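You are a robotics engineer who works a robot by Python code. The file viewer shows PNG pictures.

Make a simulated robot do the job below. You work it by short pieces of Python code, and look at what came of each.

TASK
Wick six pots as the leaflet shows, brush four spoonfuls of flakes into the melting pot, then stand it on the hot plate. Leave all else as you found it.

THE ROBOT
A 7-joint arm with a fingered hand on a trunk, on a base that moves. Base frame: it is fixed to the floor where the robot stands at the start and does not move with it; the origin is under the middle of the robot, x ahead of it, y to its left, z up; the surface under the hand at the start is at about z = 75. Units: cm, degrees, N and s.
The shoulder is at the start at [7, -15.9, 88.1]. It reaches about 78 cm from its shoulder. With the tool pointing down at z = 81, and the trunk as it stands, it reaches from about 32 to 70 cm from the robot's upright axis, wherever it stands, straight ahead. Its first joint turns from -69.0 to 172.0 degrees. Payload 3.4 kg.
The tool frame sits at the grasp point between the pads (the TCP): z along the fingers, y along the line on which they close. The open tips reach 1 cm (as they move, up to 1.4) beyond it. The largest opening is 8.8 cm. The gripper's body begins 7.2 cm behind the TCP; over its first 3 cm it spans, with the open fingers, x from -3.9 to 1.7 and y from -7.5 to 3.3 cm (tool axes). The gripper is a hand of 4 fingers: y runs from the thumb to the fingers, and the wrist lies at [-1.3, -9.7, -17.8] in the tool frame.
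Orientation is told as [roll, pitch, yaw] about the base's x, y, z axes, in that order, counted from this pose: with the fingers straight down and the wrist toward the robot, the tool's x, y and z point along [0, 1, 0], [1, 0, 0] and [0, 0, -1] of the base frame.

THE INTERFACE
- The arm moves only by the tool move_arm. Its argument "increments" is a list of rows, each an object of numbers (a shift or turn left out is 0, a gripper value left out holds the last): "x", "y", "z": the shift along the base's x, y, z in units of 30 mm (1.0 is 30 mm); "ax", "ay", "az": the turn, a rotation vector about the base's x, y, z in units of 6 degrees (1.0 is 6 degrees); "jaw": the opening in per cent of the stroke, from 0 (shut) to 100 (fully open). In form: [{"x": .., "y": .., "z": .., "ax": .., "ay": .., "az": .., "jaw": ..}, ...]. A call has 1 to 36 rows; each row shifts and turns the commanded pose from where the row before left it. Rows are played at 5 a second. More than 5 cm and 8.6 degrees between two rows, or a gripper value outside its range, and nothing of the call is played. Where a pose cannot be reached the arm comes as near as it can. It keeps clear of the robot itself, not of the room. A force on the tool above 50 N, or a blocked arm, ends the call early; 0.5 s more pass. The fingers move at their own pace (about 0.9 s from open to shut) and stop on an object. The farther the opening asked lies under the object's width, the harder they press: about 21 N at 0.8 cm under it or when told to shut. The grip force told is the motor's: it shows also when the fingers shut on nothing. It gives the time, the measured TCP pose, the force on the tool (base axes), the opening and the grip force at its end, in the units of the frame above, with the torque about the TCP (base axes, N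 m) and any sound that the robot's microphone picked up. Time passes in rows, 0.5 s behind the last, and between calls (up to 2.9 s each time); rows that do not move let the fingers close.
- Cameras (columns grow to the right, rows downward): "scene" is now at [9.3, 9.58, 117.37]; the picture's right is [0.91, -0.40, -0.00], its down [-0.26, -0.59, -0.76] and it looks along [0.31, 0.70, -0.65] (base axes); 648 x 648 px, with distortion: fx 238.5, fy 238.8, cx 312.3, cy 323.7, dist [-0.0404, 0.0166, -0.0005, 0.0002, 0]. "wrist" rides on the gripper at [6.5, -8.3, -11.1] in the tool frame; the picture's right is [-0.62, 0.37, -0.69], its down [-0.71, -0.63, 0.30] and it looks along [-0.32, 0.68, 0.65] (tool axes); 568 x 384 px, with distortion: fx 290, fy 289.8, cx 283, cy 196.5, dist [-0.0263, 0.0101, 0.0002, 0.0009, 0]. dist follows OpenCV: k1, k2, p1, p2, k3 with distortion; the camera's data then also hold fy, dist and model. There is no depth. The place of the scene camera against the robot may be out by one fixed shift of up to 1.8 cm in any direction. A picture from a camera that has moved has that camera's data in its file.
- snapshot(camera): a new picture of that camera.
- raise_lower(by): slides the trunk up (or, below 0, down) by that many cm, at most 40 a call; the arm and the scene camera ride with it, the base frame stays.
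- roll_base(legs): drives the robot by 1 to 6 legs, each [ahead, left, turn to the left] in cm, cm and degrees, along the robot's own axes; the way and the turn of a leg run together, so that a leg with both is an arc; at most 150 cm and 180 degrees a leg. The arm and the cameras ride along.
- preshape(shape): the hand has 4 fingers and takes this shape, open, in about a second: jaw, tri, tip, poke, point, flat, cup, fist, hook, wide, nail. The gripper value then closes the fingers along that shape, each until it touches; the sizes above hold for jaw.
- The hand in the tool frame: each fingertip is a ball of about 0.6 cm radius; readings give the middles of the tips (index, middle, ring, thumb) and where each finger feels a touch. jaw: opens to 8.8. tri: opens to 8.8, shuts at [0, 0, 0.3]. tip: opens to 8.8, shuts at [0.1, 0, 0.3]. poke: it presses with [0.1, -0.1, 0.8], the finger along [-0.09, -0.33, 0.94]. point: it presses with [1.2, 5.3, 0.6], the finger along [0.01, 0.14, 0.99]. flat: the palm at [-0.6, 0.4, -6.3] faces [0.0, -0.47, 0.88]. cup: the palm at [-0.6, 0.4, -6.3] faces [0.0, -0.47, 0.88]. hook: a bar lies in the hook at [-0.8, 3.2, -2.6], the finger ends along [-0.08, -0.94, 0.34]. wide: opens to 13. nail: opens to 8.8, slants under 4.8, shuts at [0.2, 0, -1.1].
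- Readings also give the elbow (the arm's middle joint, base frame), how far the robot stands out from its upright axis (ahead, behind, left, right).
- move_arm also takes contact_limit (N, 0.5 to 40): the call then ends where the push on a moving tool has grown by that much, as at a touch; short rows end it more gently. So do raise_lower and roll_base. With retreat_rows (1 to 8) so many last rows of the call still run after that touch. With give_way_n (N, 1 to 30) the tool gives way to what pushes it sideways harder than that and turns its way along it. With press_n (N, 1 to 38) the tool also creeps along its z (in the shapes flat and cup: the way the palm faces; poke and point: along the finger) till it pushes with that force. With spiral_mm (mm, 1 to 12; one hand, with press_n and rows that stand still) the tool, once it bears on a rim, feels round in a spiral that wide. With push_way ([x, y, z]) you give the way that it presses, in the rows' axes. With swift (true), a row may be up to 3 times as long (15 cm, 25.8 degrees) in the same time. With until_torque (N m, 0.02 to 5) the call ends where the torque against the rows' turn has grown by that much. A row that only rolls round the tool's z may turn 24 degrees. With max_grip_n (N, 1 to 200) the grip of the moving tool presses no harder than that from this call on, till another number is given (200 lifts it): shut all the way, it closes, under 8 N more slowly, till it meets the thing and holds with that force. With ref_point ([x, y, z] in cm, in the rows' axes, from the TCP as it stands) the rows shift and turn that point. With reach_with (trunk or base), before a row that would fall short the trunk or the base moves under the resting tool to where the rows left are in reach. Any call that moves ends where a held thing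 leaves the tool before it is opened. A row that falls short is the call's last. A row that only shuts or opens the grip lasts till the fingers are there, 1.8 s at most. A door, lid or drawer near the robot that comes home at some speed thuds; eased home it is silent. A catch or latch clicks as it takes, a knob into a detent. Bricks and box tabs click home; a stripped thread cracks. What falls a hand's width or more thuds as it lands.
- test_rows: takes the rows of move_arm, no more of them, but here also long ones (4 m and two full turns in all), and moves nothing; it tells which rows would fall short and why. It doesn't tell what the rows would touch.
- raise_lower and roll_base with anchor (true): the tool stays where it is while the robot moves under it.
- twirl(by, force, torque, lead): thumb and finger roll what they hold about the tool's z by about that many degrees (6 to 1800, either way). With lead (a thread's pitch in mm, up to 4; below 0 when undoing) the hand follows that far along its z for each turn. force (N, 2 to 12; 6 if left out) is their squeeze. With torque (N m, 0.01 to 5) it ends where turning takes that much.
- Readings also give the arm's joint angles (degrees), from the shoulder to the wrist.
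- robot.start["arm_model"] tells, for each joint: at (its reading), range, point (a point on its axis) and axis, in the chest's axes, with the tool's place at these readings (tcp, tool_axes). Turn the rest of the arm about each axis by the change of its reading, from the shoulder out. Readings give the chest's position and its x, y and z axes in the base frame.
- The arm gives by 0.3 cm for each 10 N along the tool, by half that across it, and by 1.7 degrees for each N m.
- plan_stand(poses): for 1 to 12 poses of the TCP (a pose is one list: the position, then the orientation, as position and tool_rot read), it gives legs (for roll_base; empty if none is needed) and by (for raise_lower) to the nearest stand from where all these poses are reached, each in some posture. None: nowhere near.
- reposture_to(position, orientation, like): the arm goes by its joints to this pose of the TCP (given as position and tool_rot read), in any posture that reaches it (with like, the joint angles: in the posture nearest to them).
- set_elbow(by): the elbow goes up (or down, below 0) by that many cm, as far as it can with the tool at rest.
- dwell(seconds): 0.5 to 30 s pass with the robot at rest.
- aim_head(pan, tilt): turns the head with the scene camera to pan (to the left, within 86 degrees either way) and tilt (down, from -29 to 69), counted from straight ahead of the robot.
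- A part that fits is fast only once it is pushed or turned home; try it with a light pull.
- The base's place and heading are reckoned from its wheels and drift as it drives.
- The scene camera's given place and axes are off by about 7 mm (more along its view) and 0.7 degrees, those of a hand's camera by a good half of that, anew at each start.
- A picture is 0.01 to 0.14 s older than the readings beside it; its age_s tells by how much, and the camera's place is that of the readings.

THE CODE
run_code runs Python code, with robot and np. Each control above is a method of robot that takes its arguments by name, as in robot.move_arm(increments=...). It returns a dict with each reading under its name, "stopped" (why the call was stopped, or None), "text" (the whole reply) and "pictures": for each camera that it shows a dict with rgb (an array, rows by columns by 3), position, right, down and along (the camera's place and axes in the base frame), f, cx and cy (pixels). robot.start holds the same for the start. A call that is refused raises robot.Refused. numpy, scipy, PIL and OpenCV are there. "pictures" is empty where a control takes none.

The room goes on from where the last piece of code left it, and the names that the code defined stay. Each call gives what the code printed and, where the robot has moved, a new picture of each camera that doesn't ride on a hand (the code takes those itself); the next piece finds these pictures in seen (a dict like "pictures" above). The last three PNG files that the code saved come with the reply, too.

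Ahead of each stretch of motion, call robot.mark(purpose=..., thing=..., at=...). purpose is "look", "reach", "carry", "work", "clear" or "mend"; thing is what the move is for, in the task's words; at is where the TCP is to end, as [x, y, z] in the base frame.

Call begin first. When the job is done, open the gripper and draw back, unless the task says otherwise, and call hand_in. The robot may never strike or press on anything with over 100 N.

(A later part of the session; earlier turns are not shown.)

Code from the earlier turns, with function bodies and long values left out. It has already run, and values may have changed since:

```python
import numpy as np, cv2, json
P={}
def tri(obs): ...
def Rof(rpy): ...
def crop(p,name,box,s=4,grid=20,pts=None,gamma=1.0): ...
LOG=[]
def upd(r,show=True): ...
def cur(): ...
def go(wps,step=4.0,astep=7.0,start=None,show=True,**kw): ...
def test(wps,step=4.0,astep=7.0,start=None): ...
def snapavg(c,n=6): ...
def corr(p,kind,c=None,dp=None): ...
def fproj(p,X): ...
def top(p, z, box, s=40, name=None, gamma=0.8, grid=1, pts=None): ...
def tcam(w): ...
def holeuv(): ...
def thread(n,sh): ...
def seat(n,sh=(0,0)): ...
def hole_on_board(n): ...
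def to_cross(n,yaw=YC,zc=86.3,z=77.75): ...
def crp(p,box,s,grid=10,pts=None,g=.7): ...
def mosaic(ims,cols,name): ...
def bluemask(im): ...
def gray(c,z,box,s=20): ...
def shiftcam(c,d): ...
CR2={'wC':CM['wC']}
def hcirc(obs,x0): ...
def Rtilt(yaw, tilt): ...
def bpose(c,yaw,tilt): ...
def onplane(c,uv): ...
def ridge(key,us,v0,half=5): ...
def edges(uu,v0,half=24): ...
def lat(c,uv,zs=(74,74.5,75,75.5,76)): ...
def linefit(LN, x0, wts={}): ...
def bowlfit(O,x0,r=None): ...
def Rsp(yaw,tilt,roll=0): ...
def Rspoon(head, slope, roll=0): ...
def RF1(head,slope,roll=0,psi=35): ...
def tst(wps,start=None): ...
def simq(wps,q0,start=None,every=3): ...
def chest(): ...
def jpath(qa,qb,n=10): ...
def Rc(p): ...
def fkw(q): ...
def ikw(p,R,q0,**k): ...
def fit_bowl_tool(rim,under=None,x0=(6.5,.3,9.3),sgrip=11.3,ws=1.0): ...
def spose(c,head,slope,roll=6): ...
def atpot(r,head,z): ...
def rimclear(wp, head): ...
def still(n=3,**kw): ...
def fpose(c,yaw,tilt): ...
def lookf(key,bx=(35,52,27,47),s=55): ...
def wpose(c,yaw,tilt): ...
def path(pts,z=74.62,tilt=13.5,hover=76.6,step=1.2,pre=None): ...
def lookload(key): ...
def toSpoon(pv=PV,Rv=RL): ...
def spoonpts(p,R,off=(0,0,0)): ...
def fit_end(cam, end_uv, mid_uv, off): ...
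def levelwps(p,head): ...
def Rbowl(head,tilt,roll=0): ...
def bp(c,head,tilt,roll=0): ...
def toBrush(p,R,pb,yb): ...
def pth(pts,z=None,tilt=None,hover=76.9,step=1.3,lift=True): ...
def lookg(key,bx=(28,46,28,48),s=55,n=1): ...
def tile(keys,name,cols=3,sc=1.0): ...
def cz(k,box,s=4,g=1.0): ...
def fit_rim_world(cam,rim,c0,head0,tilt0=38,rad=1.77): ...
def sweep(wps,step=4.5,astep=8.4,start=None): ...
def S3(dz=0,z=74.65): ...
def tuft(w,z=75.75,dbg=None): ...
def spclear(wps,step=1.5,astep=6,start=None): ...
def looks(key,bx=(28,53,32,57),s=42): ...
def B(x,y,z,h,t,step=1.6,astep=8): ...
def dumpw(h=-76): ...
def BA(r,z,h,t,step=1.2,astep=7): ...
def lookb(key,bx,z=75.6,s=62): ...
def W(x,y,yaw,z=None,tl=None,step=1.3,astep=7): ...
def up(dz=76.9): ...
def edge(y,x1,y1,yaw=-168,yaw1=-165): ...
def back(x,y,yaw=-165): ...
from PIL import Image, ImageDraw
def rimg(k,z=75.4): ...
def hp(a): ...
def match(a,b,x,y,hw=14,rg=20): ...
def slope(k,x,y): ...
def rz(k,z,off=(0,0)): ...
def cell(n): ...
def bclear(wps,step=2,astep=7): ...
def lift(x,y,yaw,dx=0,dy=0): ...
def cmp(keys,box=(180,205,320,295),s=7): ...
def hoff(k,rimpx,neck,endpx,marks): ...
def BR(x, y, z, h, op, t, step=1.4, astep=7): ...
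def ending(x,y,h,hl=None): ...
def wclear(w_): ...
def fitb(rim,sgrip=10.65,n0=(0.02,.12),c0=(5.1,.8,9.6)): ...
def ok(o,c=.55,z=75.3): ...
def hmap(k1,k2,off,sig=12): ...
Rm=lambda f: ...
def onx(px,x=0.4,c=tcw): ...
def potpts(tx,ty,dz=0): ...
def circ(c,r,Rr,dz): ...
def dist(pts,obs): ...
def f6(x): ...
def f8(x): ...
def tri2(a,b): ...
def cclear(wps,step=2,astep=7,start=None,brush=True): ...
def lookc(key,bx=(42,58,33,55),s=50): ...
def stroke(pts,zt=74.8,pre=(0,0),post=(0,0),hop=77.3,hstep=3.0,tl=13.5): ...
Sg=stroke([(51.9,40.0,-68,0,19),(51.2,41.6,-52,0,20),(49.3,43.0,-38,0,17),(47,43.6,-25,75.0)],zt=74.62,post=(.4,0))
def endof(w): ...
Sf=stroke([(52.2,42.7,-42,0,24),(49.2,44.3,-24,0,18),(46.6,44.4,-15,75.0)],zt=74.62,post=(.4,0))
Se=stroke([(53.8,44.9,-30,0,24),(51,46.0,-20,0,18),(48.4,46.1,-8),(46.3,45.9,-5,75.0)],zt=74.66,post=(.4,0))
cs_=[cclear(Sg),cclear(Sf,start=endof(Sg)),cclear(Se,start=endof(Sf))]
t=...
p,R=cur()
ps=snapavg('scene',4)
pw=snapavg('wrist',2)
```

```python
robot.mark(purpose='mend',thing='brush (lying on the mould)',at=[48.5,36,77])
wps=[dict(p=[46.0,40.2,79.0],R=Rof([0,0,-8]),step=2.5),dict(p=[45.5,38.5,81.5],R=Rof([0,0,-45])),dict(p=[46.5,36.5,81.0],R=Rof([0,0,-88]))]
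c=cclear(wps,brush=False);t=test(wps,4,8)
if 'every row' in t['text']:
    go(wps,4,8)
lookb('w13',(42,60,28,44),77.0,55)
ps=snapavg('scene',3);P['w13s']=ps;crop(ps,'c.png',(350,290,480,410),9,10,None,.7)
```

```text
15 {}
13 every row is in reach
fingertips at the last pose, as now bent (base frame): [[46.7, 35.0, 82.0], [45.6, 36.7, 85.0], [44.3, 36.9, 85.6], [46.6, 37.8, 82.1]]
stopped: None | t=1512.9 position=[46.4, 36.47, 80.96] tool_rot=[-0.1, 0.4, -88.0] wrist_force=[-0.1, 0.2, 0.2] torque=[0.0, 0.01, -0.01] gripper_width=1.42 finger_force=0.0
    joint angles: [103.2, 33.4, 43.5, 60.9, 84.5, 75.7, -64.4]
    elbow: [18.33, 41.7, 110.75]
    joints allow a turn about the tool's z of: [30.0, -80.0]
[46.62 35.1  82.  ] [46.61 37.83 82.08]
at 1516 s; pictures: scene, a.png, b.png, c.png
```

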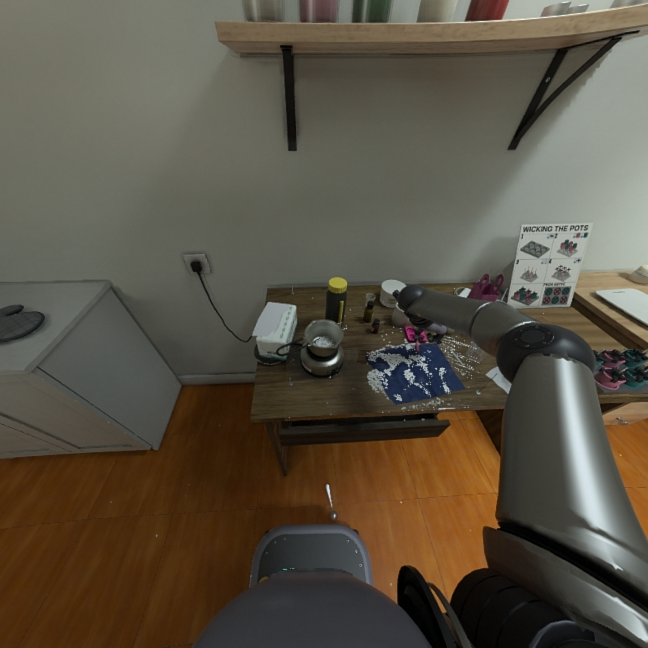

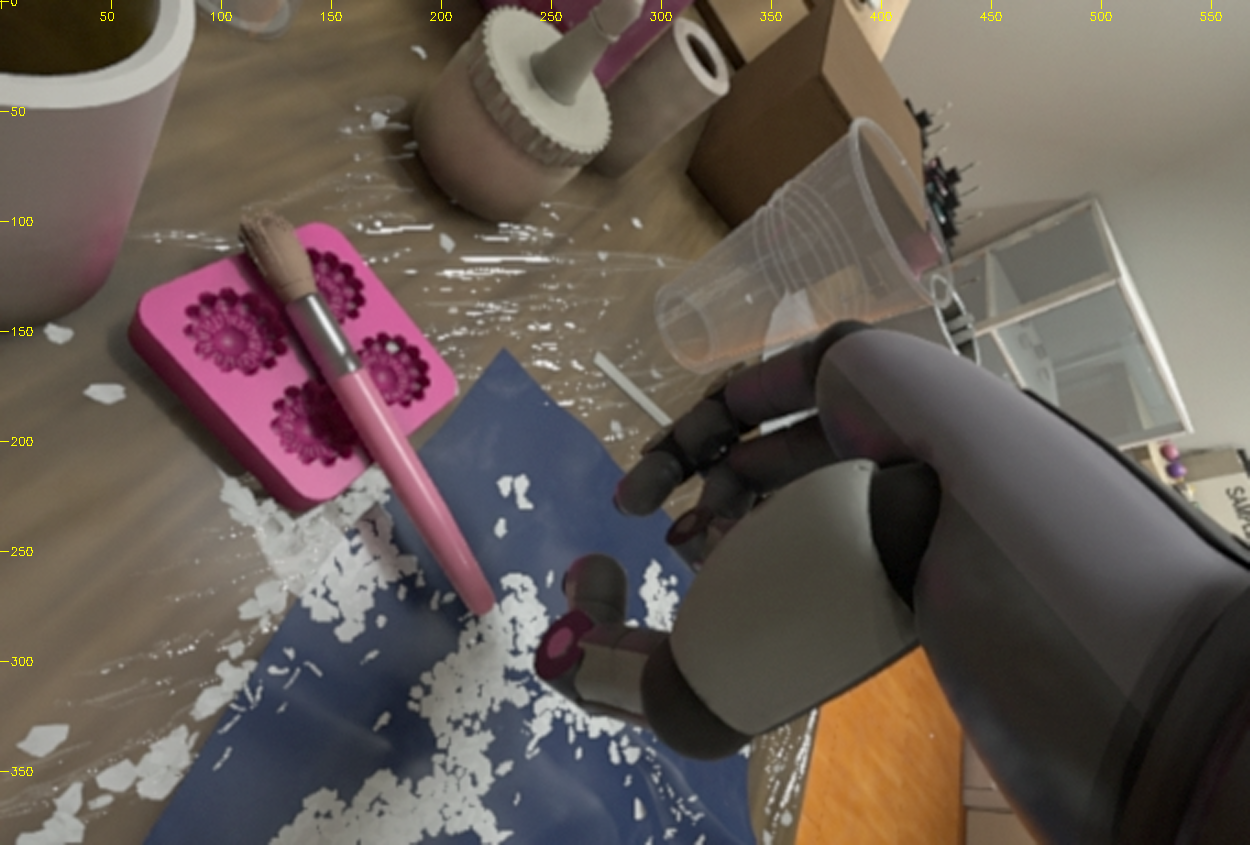

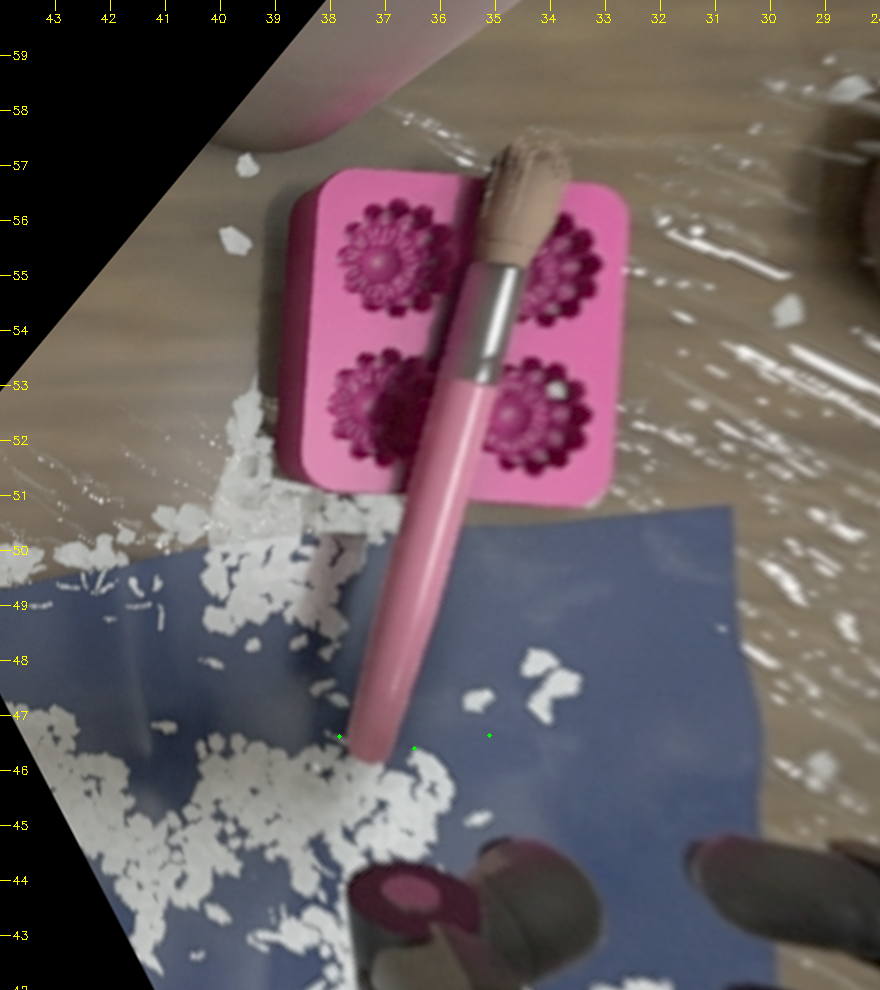

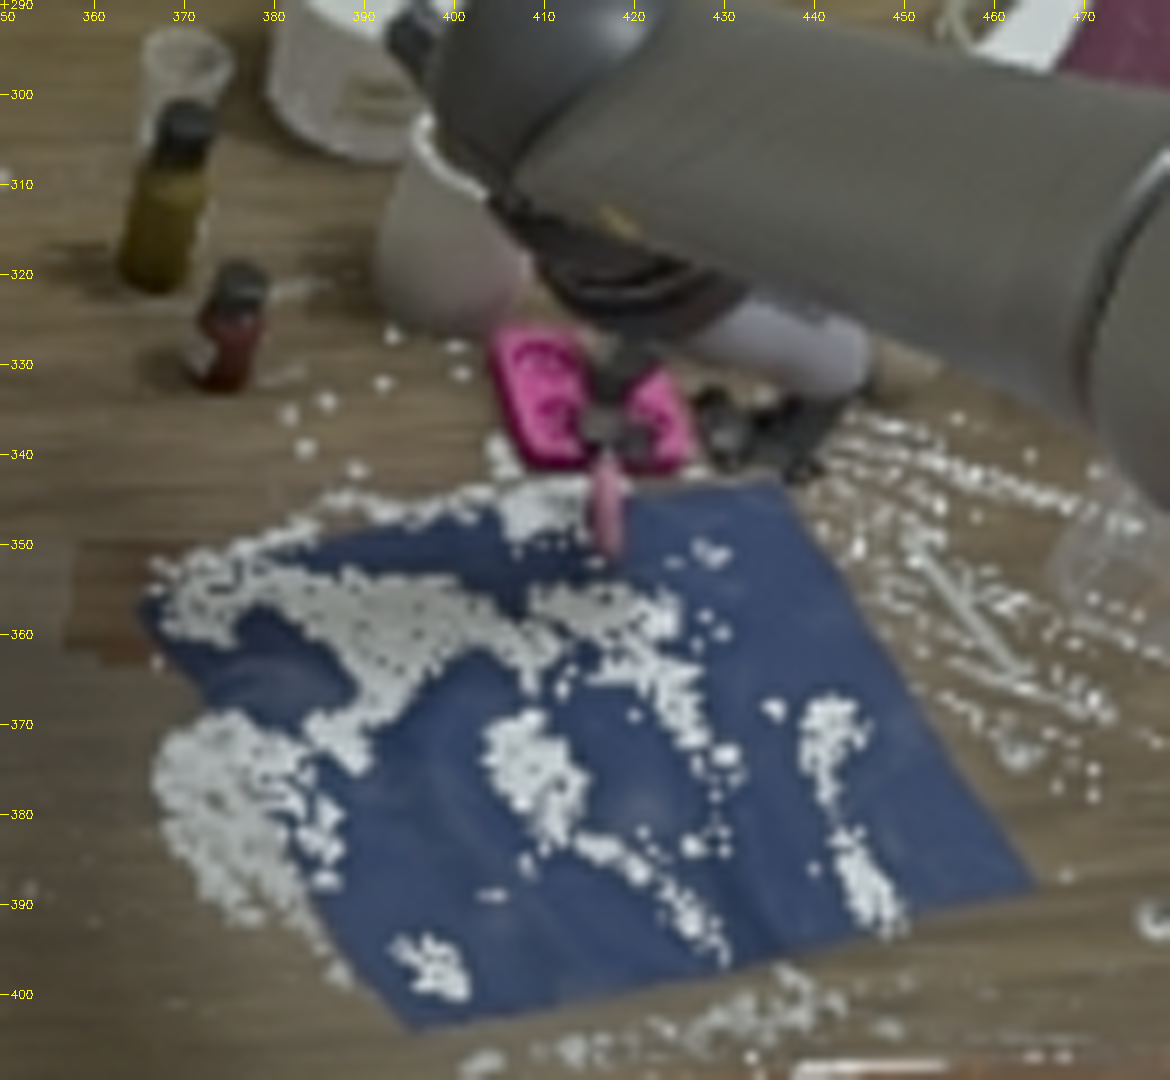

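```python
c12=corr(P['w12b'],'w');c13=CR2['w13'];cs=corr(P['w13s'],'s')
print(tri([(c12,302,275),(c13,218,273),(cs,417.3,350)]))
print(tri([(c12,358,190),(c13,137,135)]))
print(tri([(c12,348,193),(c13,155,168)]))
top(c13,77.35,(44,58,31,41),75,'b.png',.7,grid=1)
```

```text
(array([46.4 , 37.22, 76.77]), [array([ 1.3, -1.6]), array([-0.1,  0.2]), array([0.1, 0.3])])
(array([55.13, 34.99, 77.24]), [array([-0.6, -0.4]), array([ 1. , -0.4])])
(array([53.23, 36.16, 77.74]), [array([2.2, 1.4]), array([-3.2,  1.5])])
at 1516 s; pictures: b.png
```

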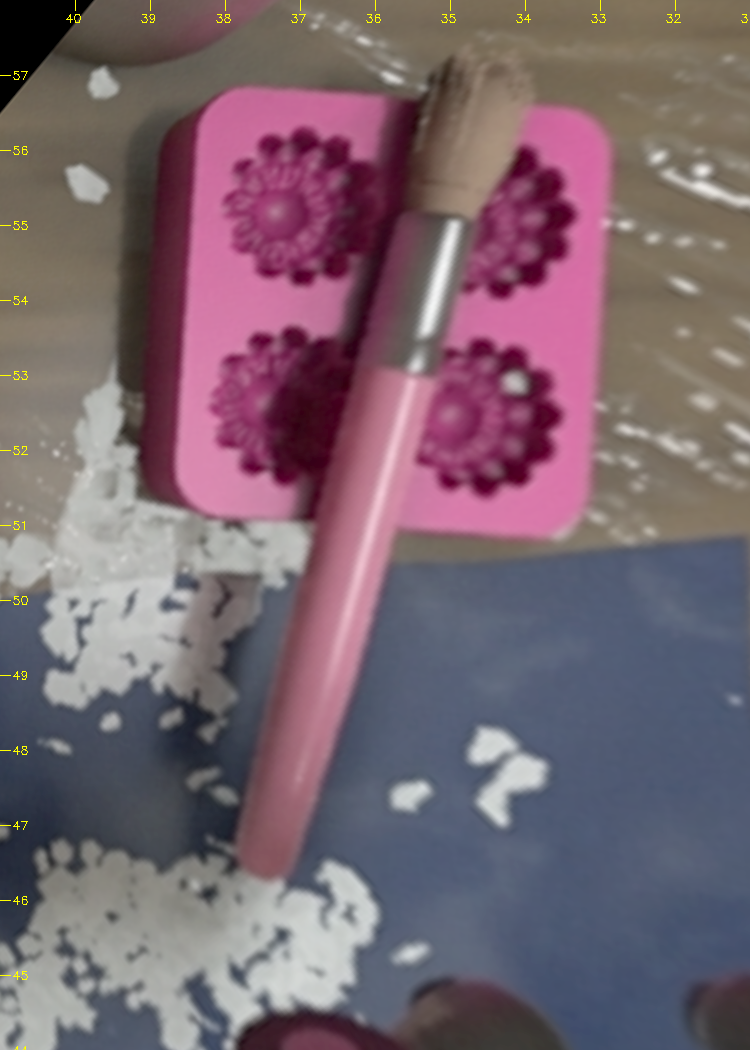

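```python
def gr(c,z,bx=(51.3,56.3,33.2,38.0),s=40): 
    im=top(c,z,bx,s,None,1,0).astype(float);g=im[...,0];g=g-cv2.GaussianBlur(g,(0,0),25);return g/g.std()
vs={k:corr(P[k],'w') for k in ('w1','w4','w5','w3')}
for a,b in (('w1','w4'),('w4','w5'),('w1','w5'),('w3','w4')):
    zs=np.arange(76.0,77.4,.1);sc=[(gr(vs[a],z)*gr(vs[b],z)).mean() for z in zs];print(a,b,zs[int(np.argmax(sc))].round(2),np.max(sc).round(2))
Image.fromarray(np.hstack([top(c,76.6,(49,58,31,40),42,None,.8,1) for c in (vs['w1'],vs['w4'],c13)])).save('a.png')
```

```text
w1 w4 76.3 0.54
w4 w5 76.4 0.83
w1 w5 76.6 0.78
w3 w4 76.2 0.4
at 1516 s; pictures: a.png
```

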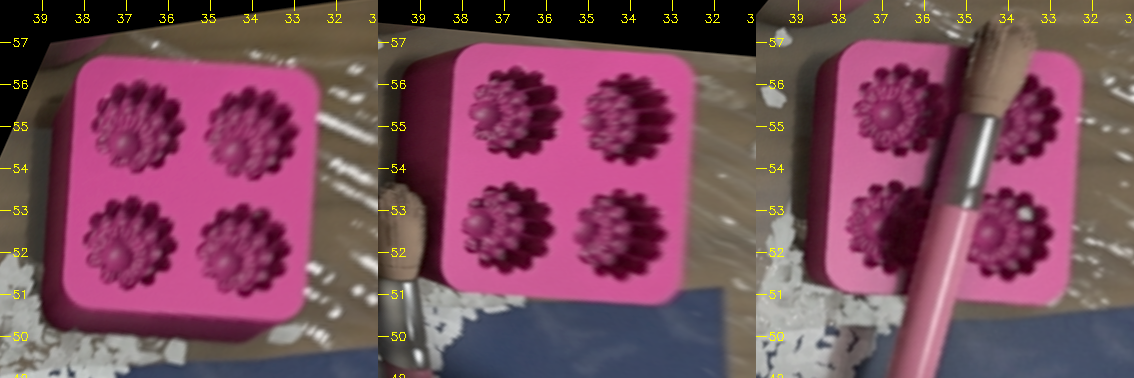

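```python
Rq=Rtilt(-103,-4)
g=np.array([50.05,36.28,75.78])
wps=[dict(p=g+[-.6,0,2.8],R=Rq,jaw=17,step=2.2),dict(p=g+[0,0,1.0],R=Rq,jaw=17,step=.9),dict(p=g,R=Rq,jaw=17,step=.5)]
c=cclear(wps,brush=False);t=test(wps)
if 'every row' in t['text']:
    go(wps,contact_limit=3)
lookb('w14',(44,58,31,41),76.95,75)
w=P['w14'];crop(w,'c.png',(120,90,340,320),4.5,20,fproj(tcam(w),np.array([[0,0,-1.18],[3,0,-1.18],[5,0,-1.18],[7,0,-1.18]])),.8)
```

```text
8 {'mould': -0.5, 'table': 1.0}
8 would fall short: row 6 (row 6: the arm is stretched; short by 0.4 cm and 0.0 degrees; the last pose is in reach with the trunk moved by -5.0 cm; with reach_with the robot looks for a place from which the rows are in reach)
fingertips at the last pose, as now bent (base frame): [[49.9, 34.8, 76.8], [49.1, 36.8, 79.7], [47.8, 37.4, 80.2], [50.5, 37.6, 76.9]]
[46.62 35.1  82.  ] [46.61 37.83 82.08]
at 1520 s; pictures: scene, a.png, b.png, c.png
```

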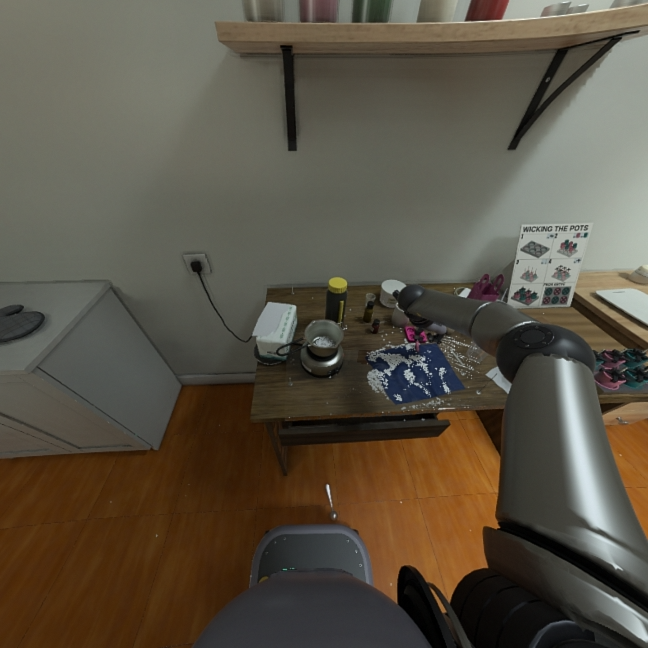

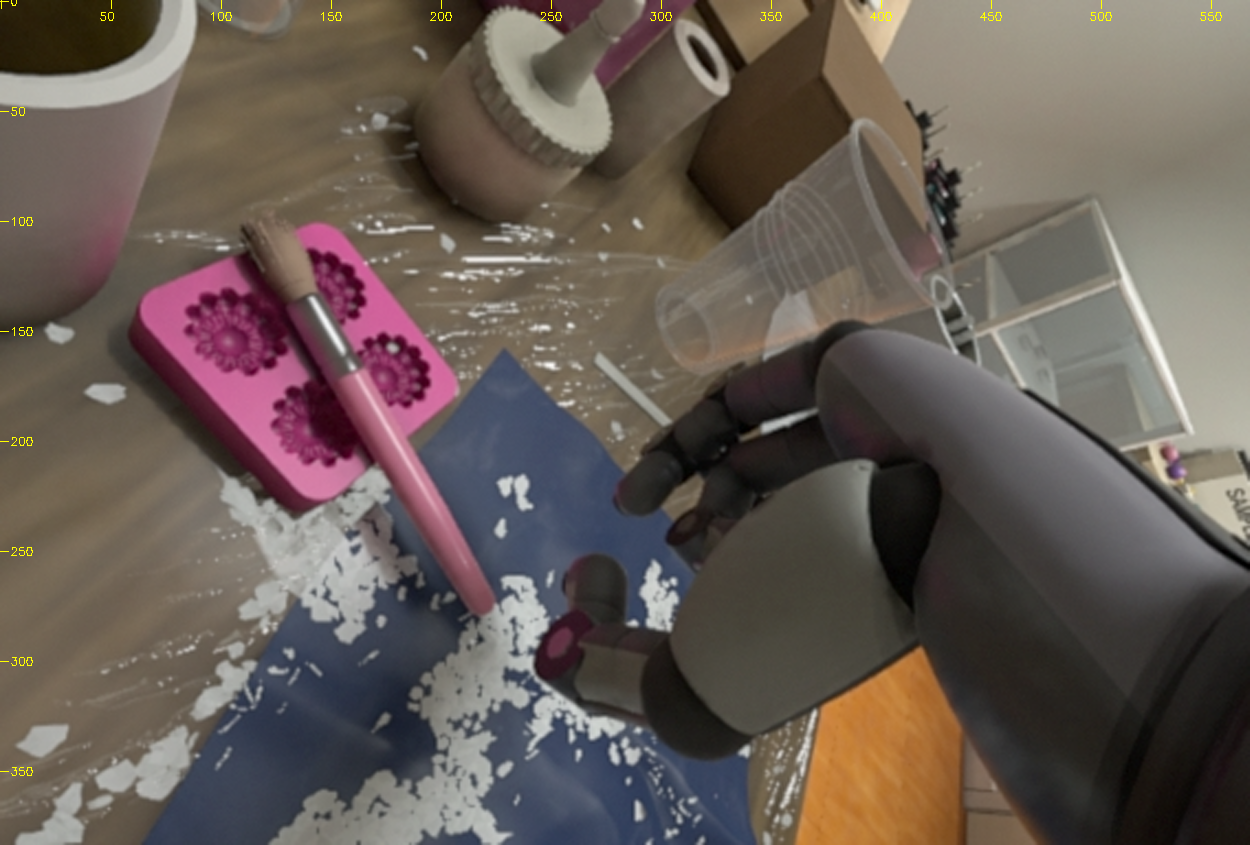

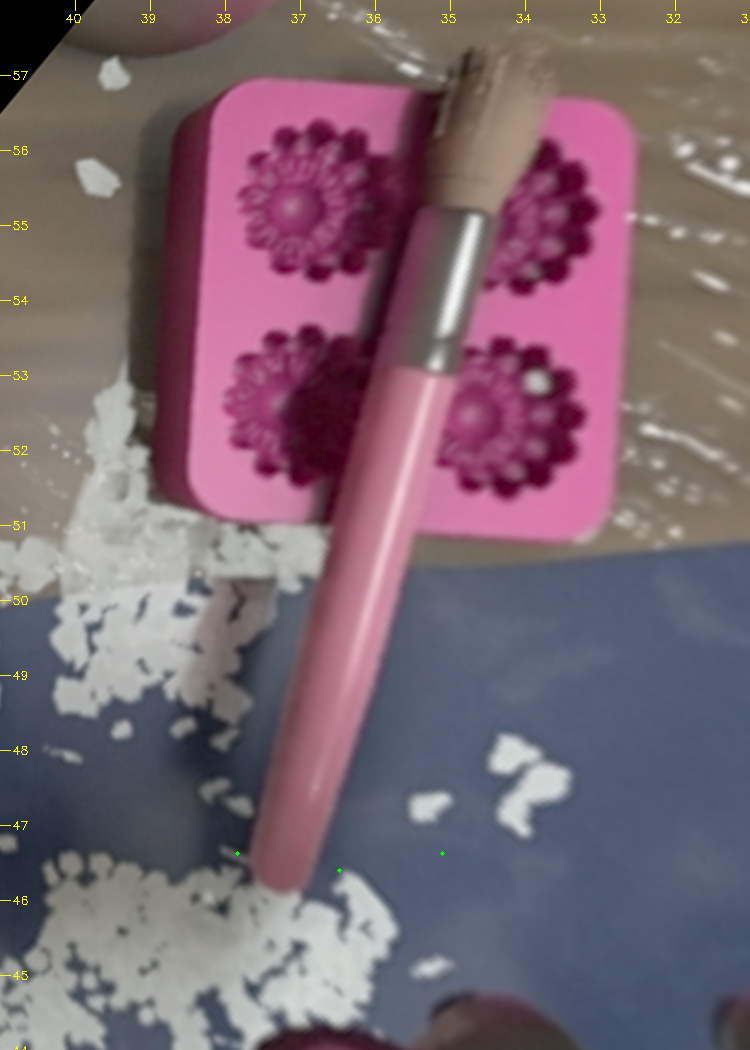

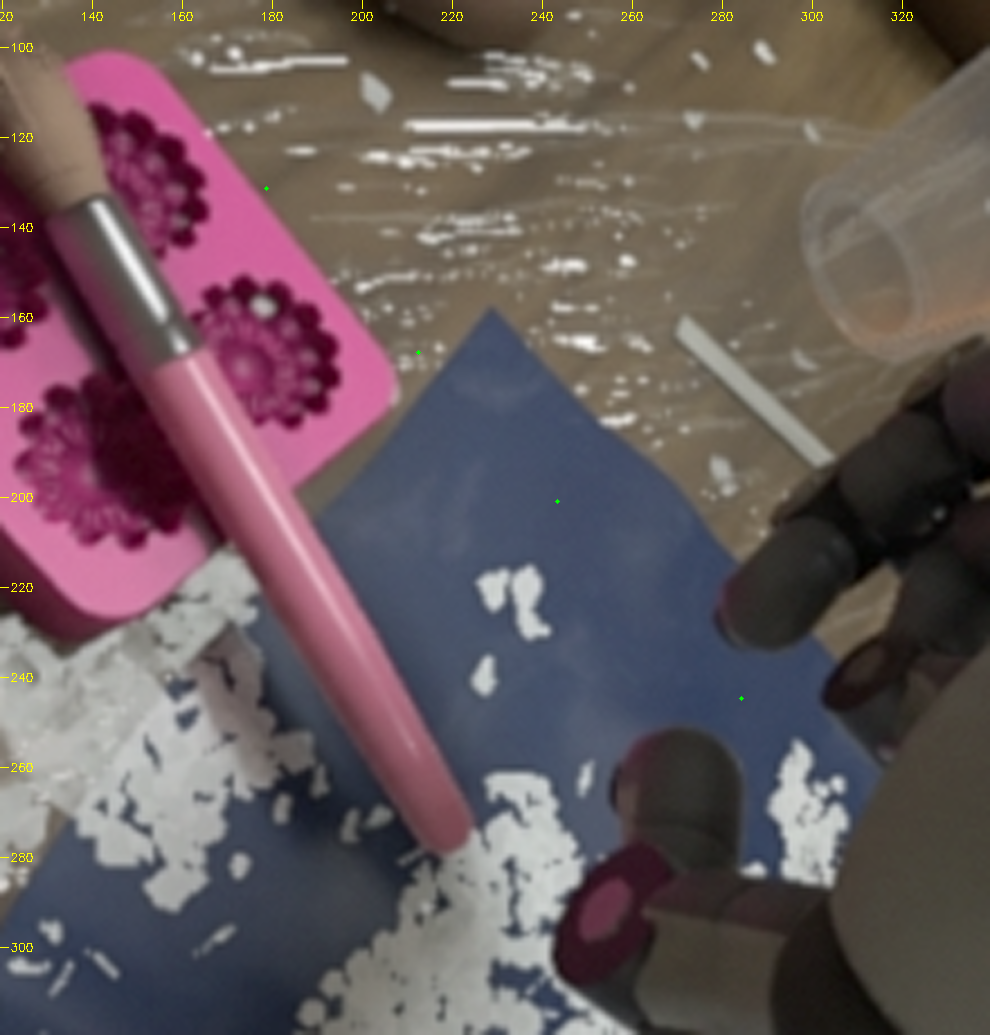

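```python
Rq=Rtilt(-102,-8)
g=np.array([50.0,36.27,75.76])
wps=[dict(p=g+[-.6,0,2.8],R=Rq,jaw=17,step=2.2),dict(p=g+[0,0,1.0],R=Rq,jaw=17,step=.9),dict(p=g,R=Rq,jaw=17,step=.5)]
t=test(wps)
if 'every row' in t['text']:
    go(wps,contact_limit=3)
    lookb('w14',(44,58,31,41),76.95,75)
    w=P['w14'];crop(w,'c.png',(120,90,340,320),4.5,20,fproj(tcam(w),np.array([[0,0,-1.18],[3,0,-1.18+.3],[5,0,-1.18+.5],[7,0,-1.18+.7]])),.8)
```

```text
8 every row is in reach
fingertips at the last pose, as now bent (base frame): [[49.8, 34.8, 76.8], [48.7, 36.8, 79.6], [47.5, 37.4, 80.0], [50.4, 37.6, 76.9]]
stopped: None | t=1526.2 position=[49.97, 36.14, 75.66] tool_rot=[8.1, -0.1, -102.3] wrist_force=[0.2, -0.2, -0.9] torque=[-0.03, -0.03, 0.0] gripper_width=1.42 finger_force=0.1
    joint angles: [86.5, 20.4, 46.8, 30.6, 89.0, 73.5, -58.7]
    elbow: [20.94, 47.7, 103.45]
    joints allow a turn about the tool's z of: [0.0, -150.0]
[49.7  34.8  76.73] [50.36 37.45 76.79]
at 1526 s; pictures: scene, a.png, b.png, c.png
```

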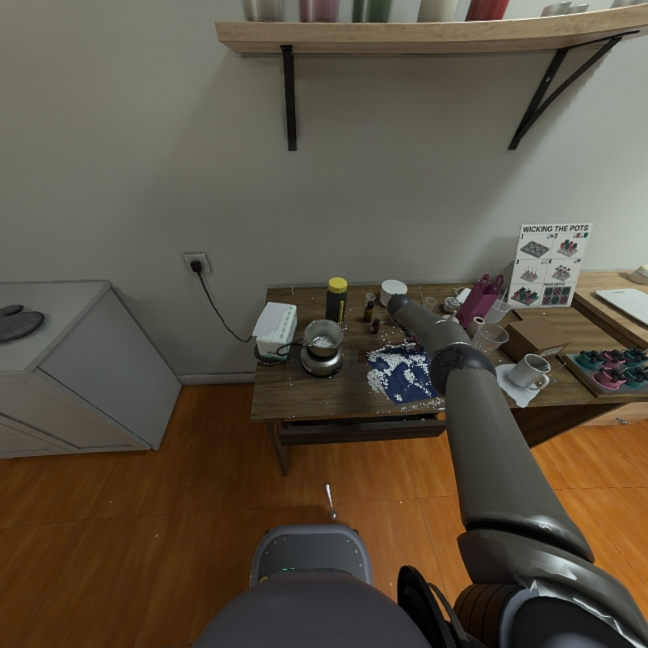

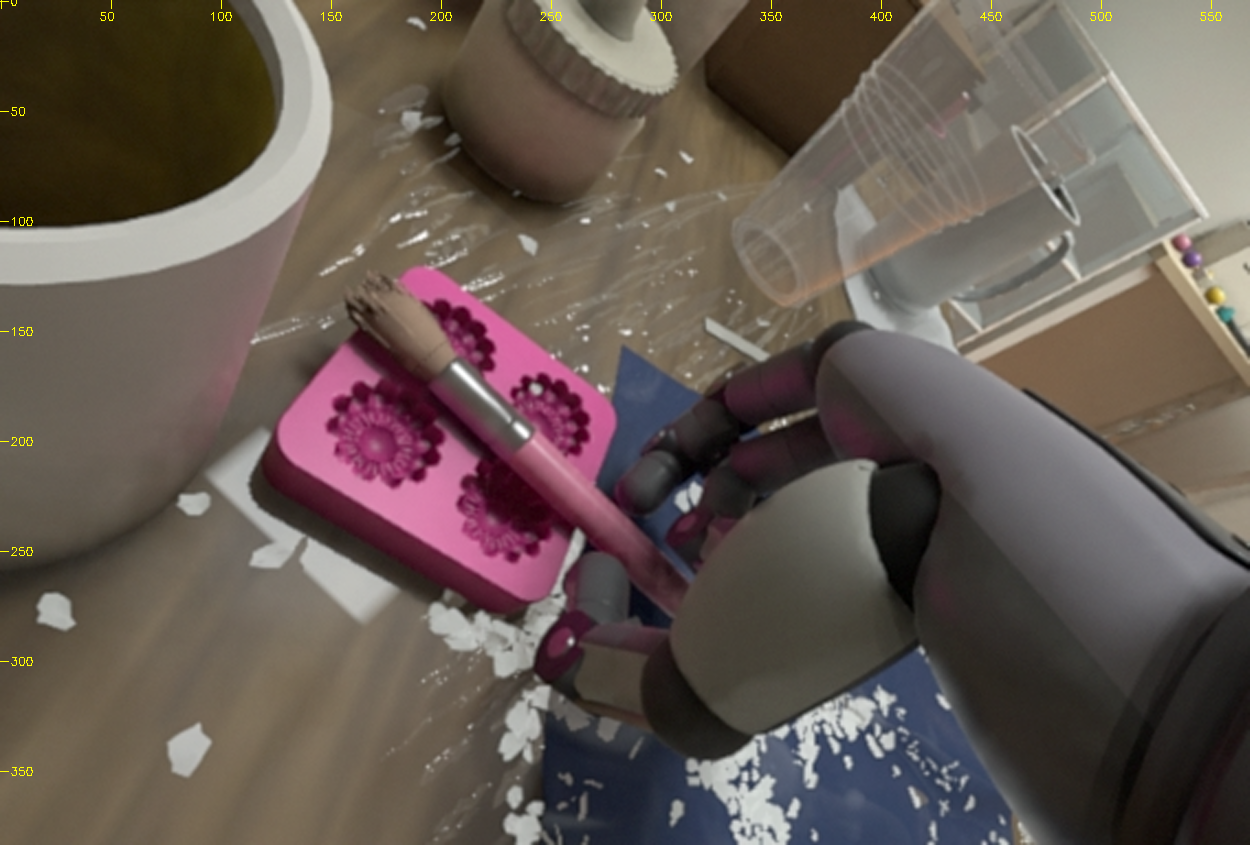

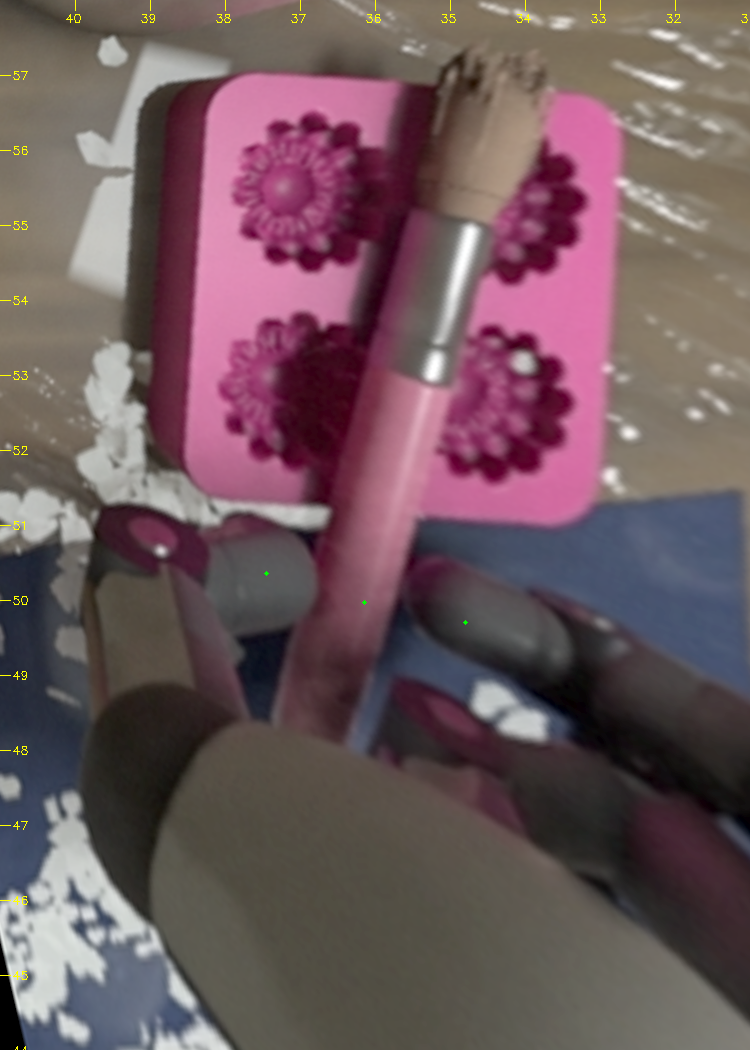

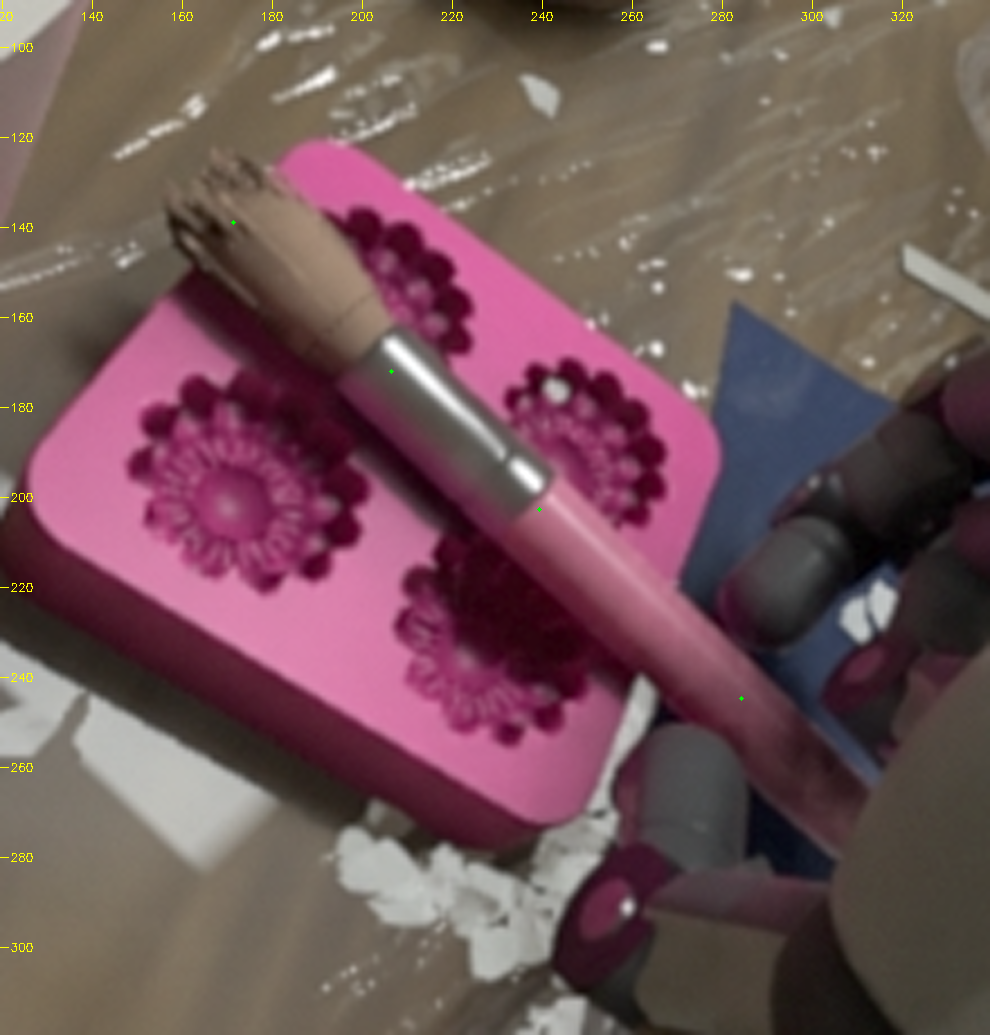

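```python
r=upd(robot.move_arm(increments=[dict(jaw=0),{}],max_grip_n=6))
print(r['fingertips'],r.get('touch'))
if r.get('touch') and r['gripper_width']>.3:
    p,R=cur()
    r=go([dict(p=p+[-.2,0,1.6],step=.8),dict(p=p+[-3,.8,3.2],R=Rtilt(-96,-4),step=1.6)])
    print(r['fingertips'],r.get('touch'))
lookc('w15',(40,58,28,50),45)
tcw=tcam(P['w15'])
```

```text
stopped: None | t=1530.7 position=[49.97, 36.15, 75.64] tool_rot=[8.1, -0.1, -102.3] wrist_force=[0.0, -0.1, -0.5] torque=[-0.02, 0.02, -0.03] gripper_width=0.54 finger_force=5.9
    mean force: [0.02, -0.25, -0.02]
    touch: [[0.31, 0.39, -1.18], -, -, [0.28, -0.48, -1.1]]
    joint angles: [86.5, 20.4, 46.8, 30.6, 89.0, 73.5, -58.7]
    elbow: [20.9, 47.79, 103.47]
    joints allow a turn about the tool's z of: [0.0, -150.0]
[[0.35, 0.82, -0.93], [-0.79, -0.33, -4.39], [-2.12, -0.65, -5.08], [0.15, -0.91, -1.19]] [[0.31, 0.39, -1.18], None, None, [0.28, -0.48, -1.1]]
stopped: None | t=1532.6 position=[47.1, 36.93, 78.8] tool_rot=[4.1, -0.2, -96.1] wrist_force=[-0.6, 0.0, -0.1] torque=[-0.02, -0.01, -0.01] gripper_width=0.48 finger_force=5.9
    touch: [[0.26, 0.36, -1.12], -, -, [0.19, -0.6, -1.08]]
    joint angles: [99.1, 30.2, 43.9, 56.5, 85.2, 76.0, -55.0]
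    elbow: [19.13, 42.96, 108.81]
    joints allow a turn about the tool's z of: [20.0, -90.0]
[[0.24, 0.68, -1.01], [-0.76, -0.25, -4.92], [-2.06, -0.41, -5.53], [0.15, -0.91, -1.19]] [[0.26, 0.36, -1.12], None, None, [0.19, -0.6, -1.08]]
CW [53.07 36.81 80.23] [[0.26, 0.36, -1.12], None, None, [0.19, -0.6, -1.08]] 0.48
at 1533 s; pictures: scene, a.png, b.png
```

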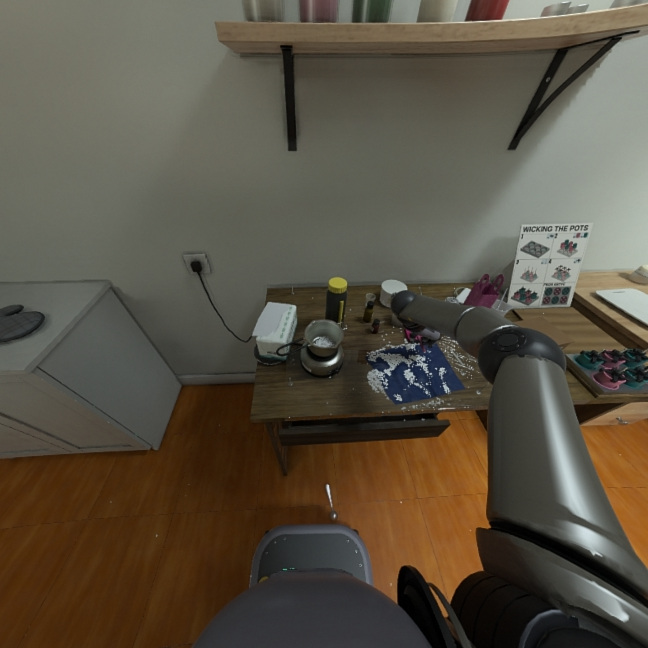

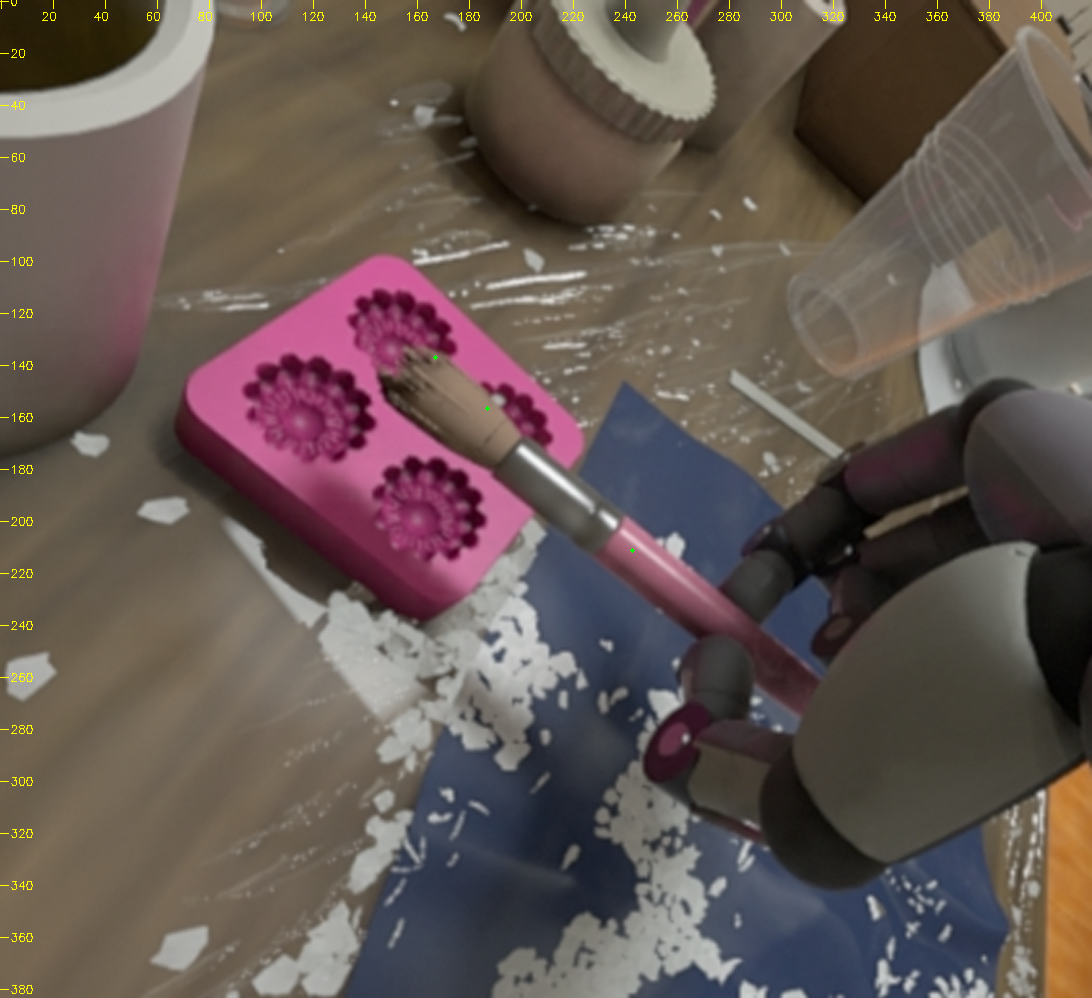

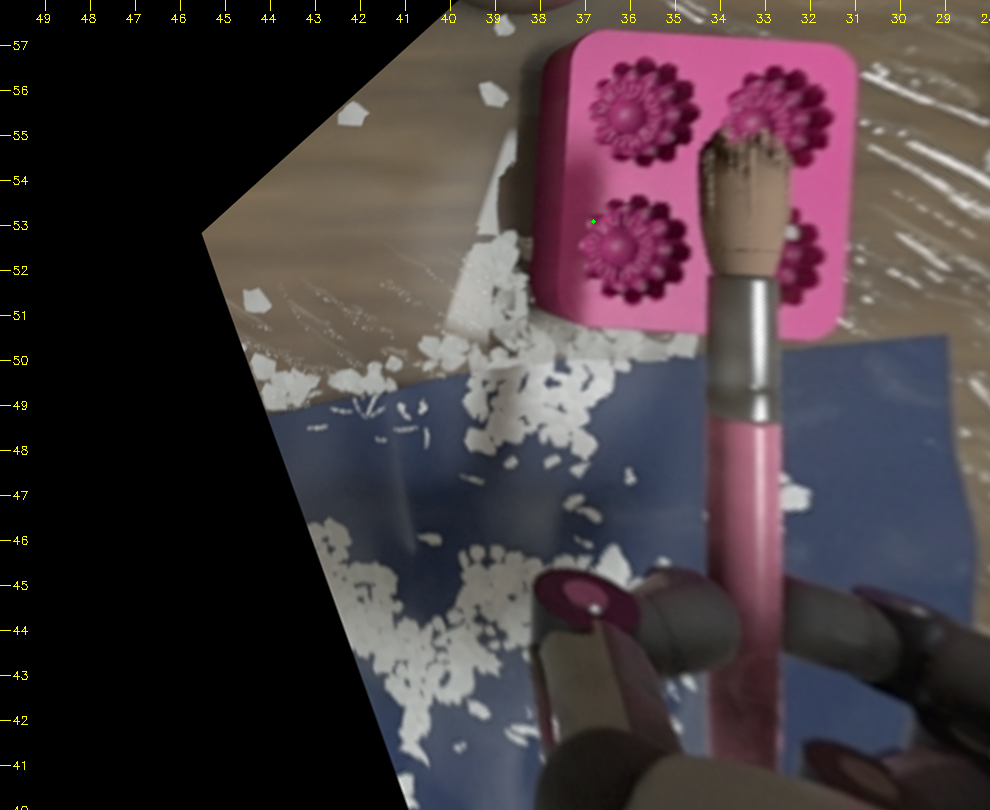

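```python
CW=np.array([6.45,-.35,-1.0]);TL=12.5
u_=np.array([.945,.326]);n_=np.array([-.326,.945]);o_=np.array([33,49.3])
def sn(s,n): return tuple(o_+s*u_+n*n_)
def lane(s,n0,y0=-68,y1=-70,n1=-4.6,hop=77.3):
    return stroke([sn(s,n0)+(y0,),sn(s+.12*n0,0.6)+(y1,),sn(s+.12*n0+.2,-1.0)+(y1,74.85),sn(s+.12*n0+.6,n1)+(y1,74.95)],zt=74.68,post=(-.1,.4),tl=12.5,hop=hop)
L1=[W(46,45,-80,80,4,3.5),W(41.5,52.5,-58,79,7,3.5)]+lane(8.4,3.0,-54,-64,hop=78.2)
L2=lane(6.6,4.4,-60,-68)
cs_=[cclear(L1),cclear(L2,start=endof(L1))]
t=test(L1+L2)
if 'every row' in t['text'] and min(cs_)>0:
    robot.mark(purpose='work',thing='brush stray flakes back onto the mat',at=list(map(float,L2[-1]['p'])))
    go(L1+L2);lookc('w16',(28,48,38,58),50)
    ps=snapavg('scene',2);top(corr(ps,'s'),75.1,(26,56,30,60),32,'c.png',.8,grid=1)
```

```text
20 {'pot': 1.1, 'hp': 2.1, 'table': 0.3}
16 {'pot': 2.1, 'hp': 2.6, 'table': 0.3}
36 every row is in reach
fingertips at the last pose, as now bent (base frame): [[36.3, 44.8, 77.7], [35.6, 45.4, 81.7], [34.4, 45.2, 82.5], [35.6, 46.3, 77.9]]
stopped: None | t=1543.8 position=[35.61, 45.2, 76.71] tool_rot=[-8.8, 0.2, -67.7] wrist_force=[-0.1, 0.0, -0.1] torque=[0.02, -0.02, 0.01] gripper_width=0.4 finger_force=6.0
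    touch: [[0.18, 0.28, -1.09], -, -, [0.18, -0.62, -1.11]]
    joint angles: [110.9, 38.2, 37.1, 100.2, 73.0, 76.6, -52.7]
    elbow: [16.44, 39.69, 113.2]
    joints allow a turn about the tool's z of: [290.0, -80.0]
CW [41.59 48.12 76.68] [[0.18, 0.28, -1.09], None, None, [0.18, -0.62, -1.11]] 0.4
at 1547 s; pictures: scene, a.png, b.png, c.png
```

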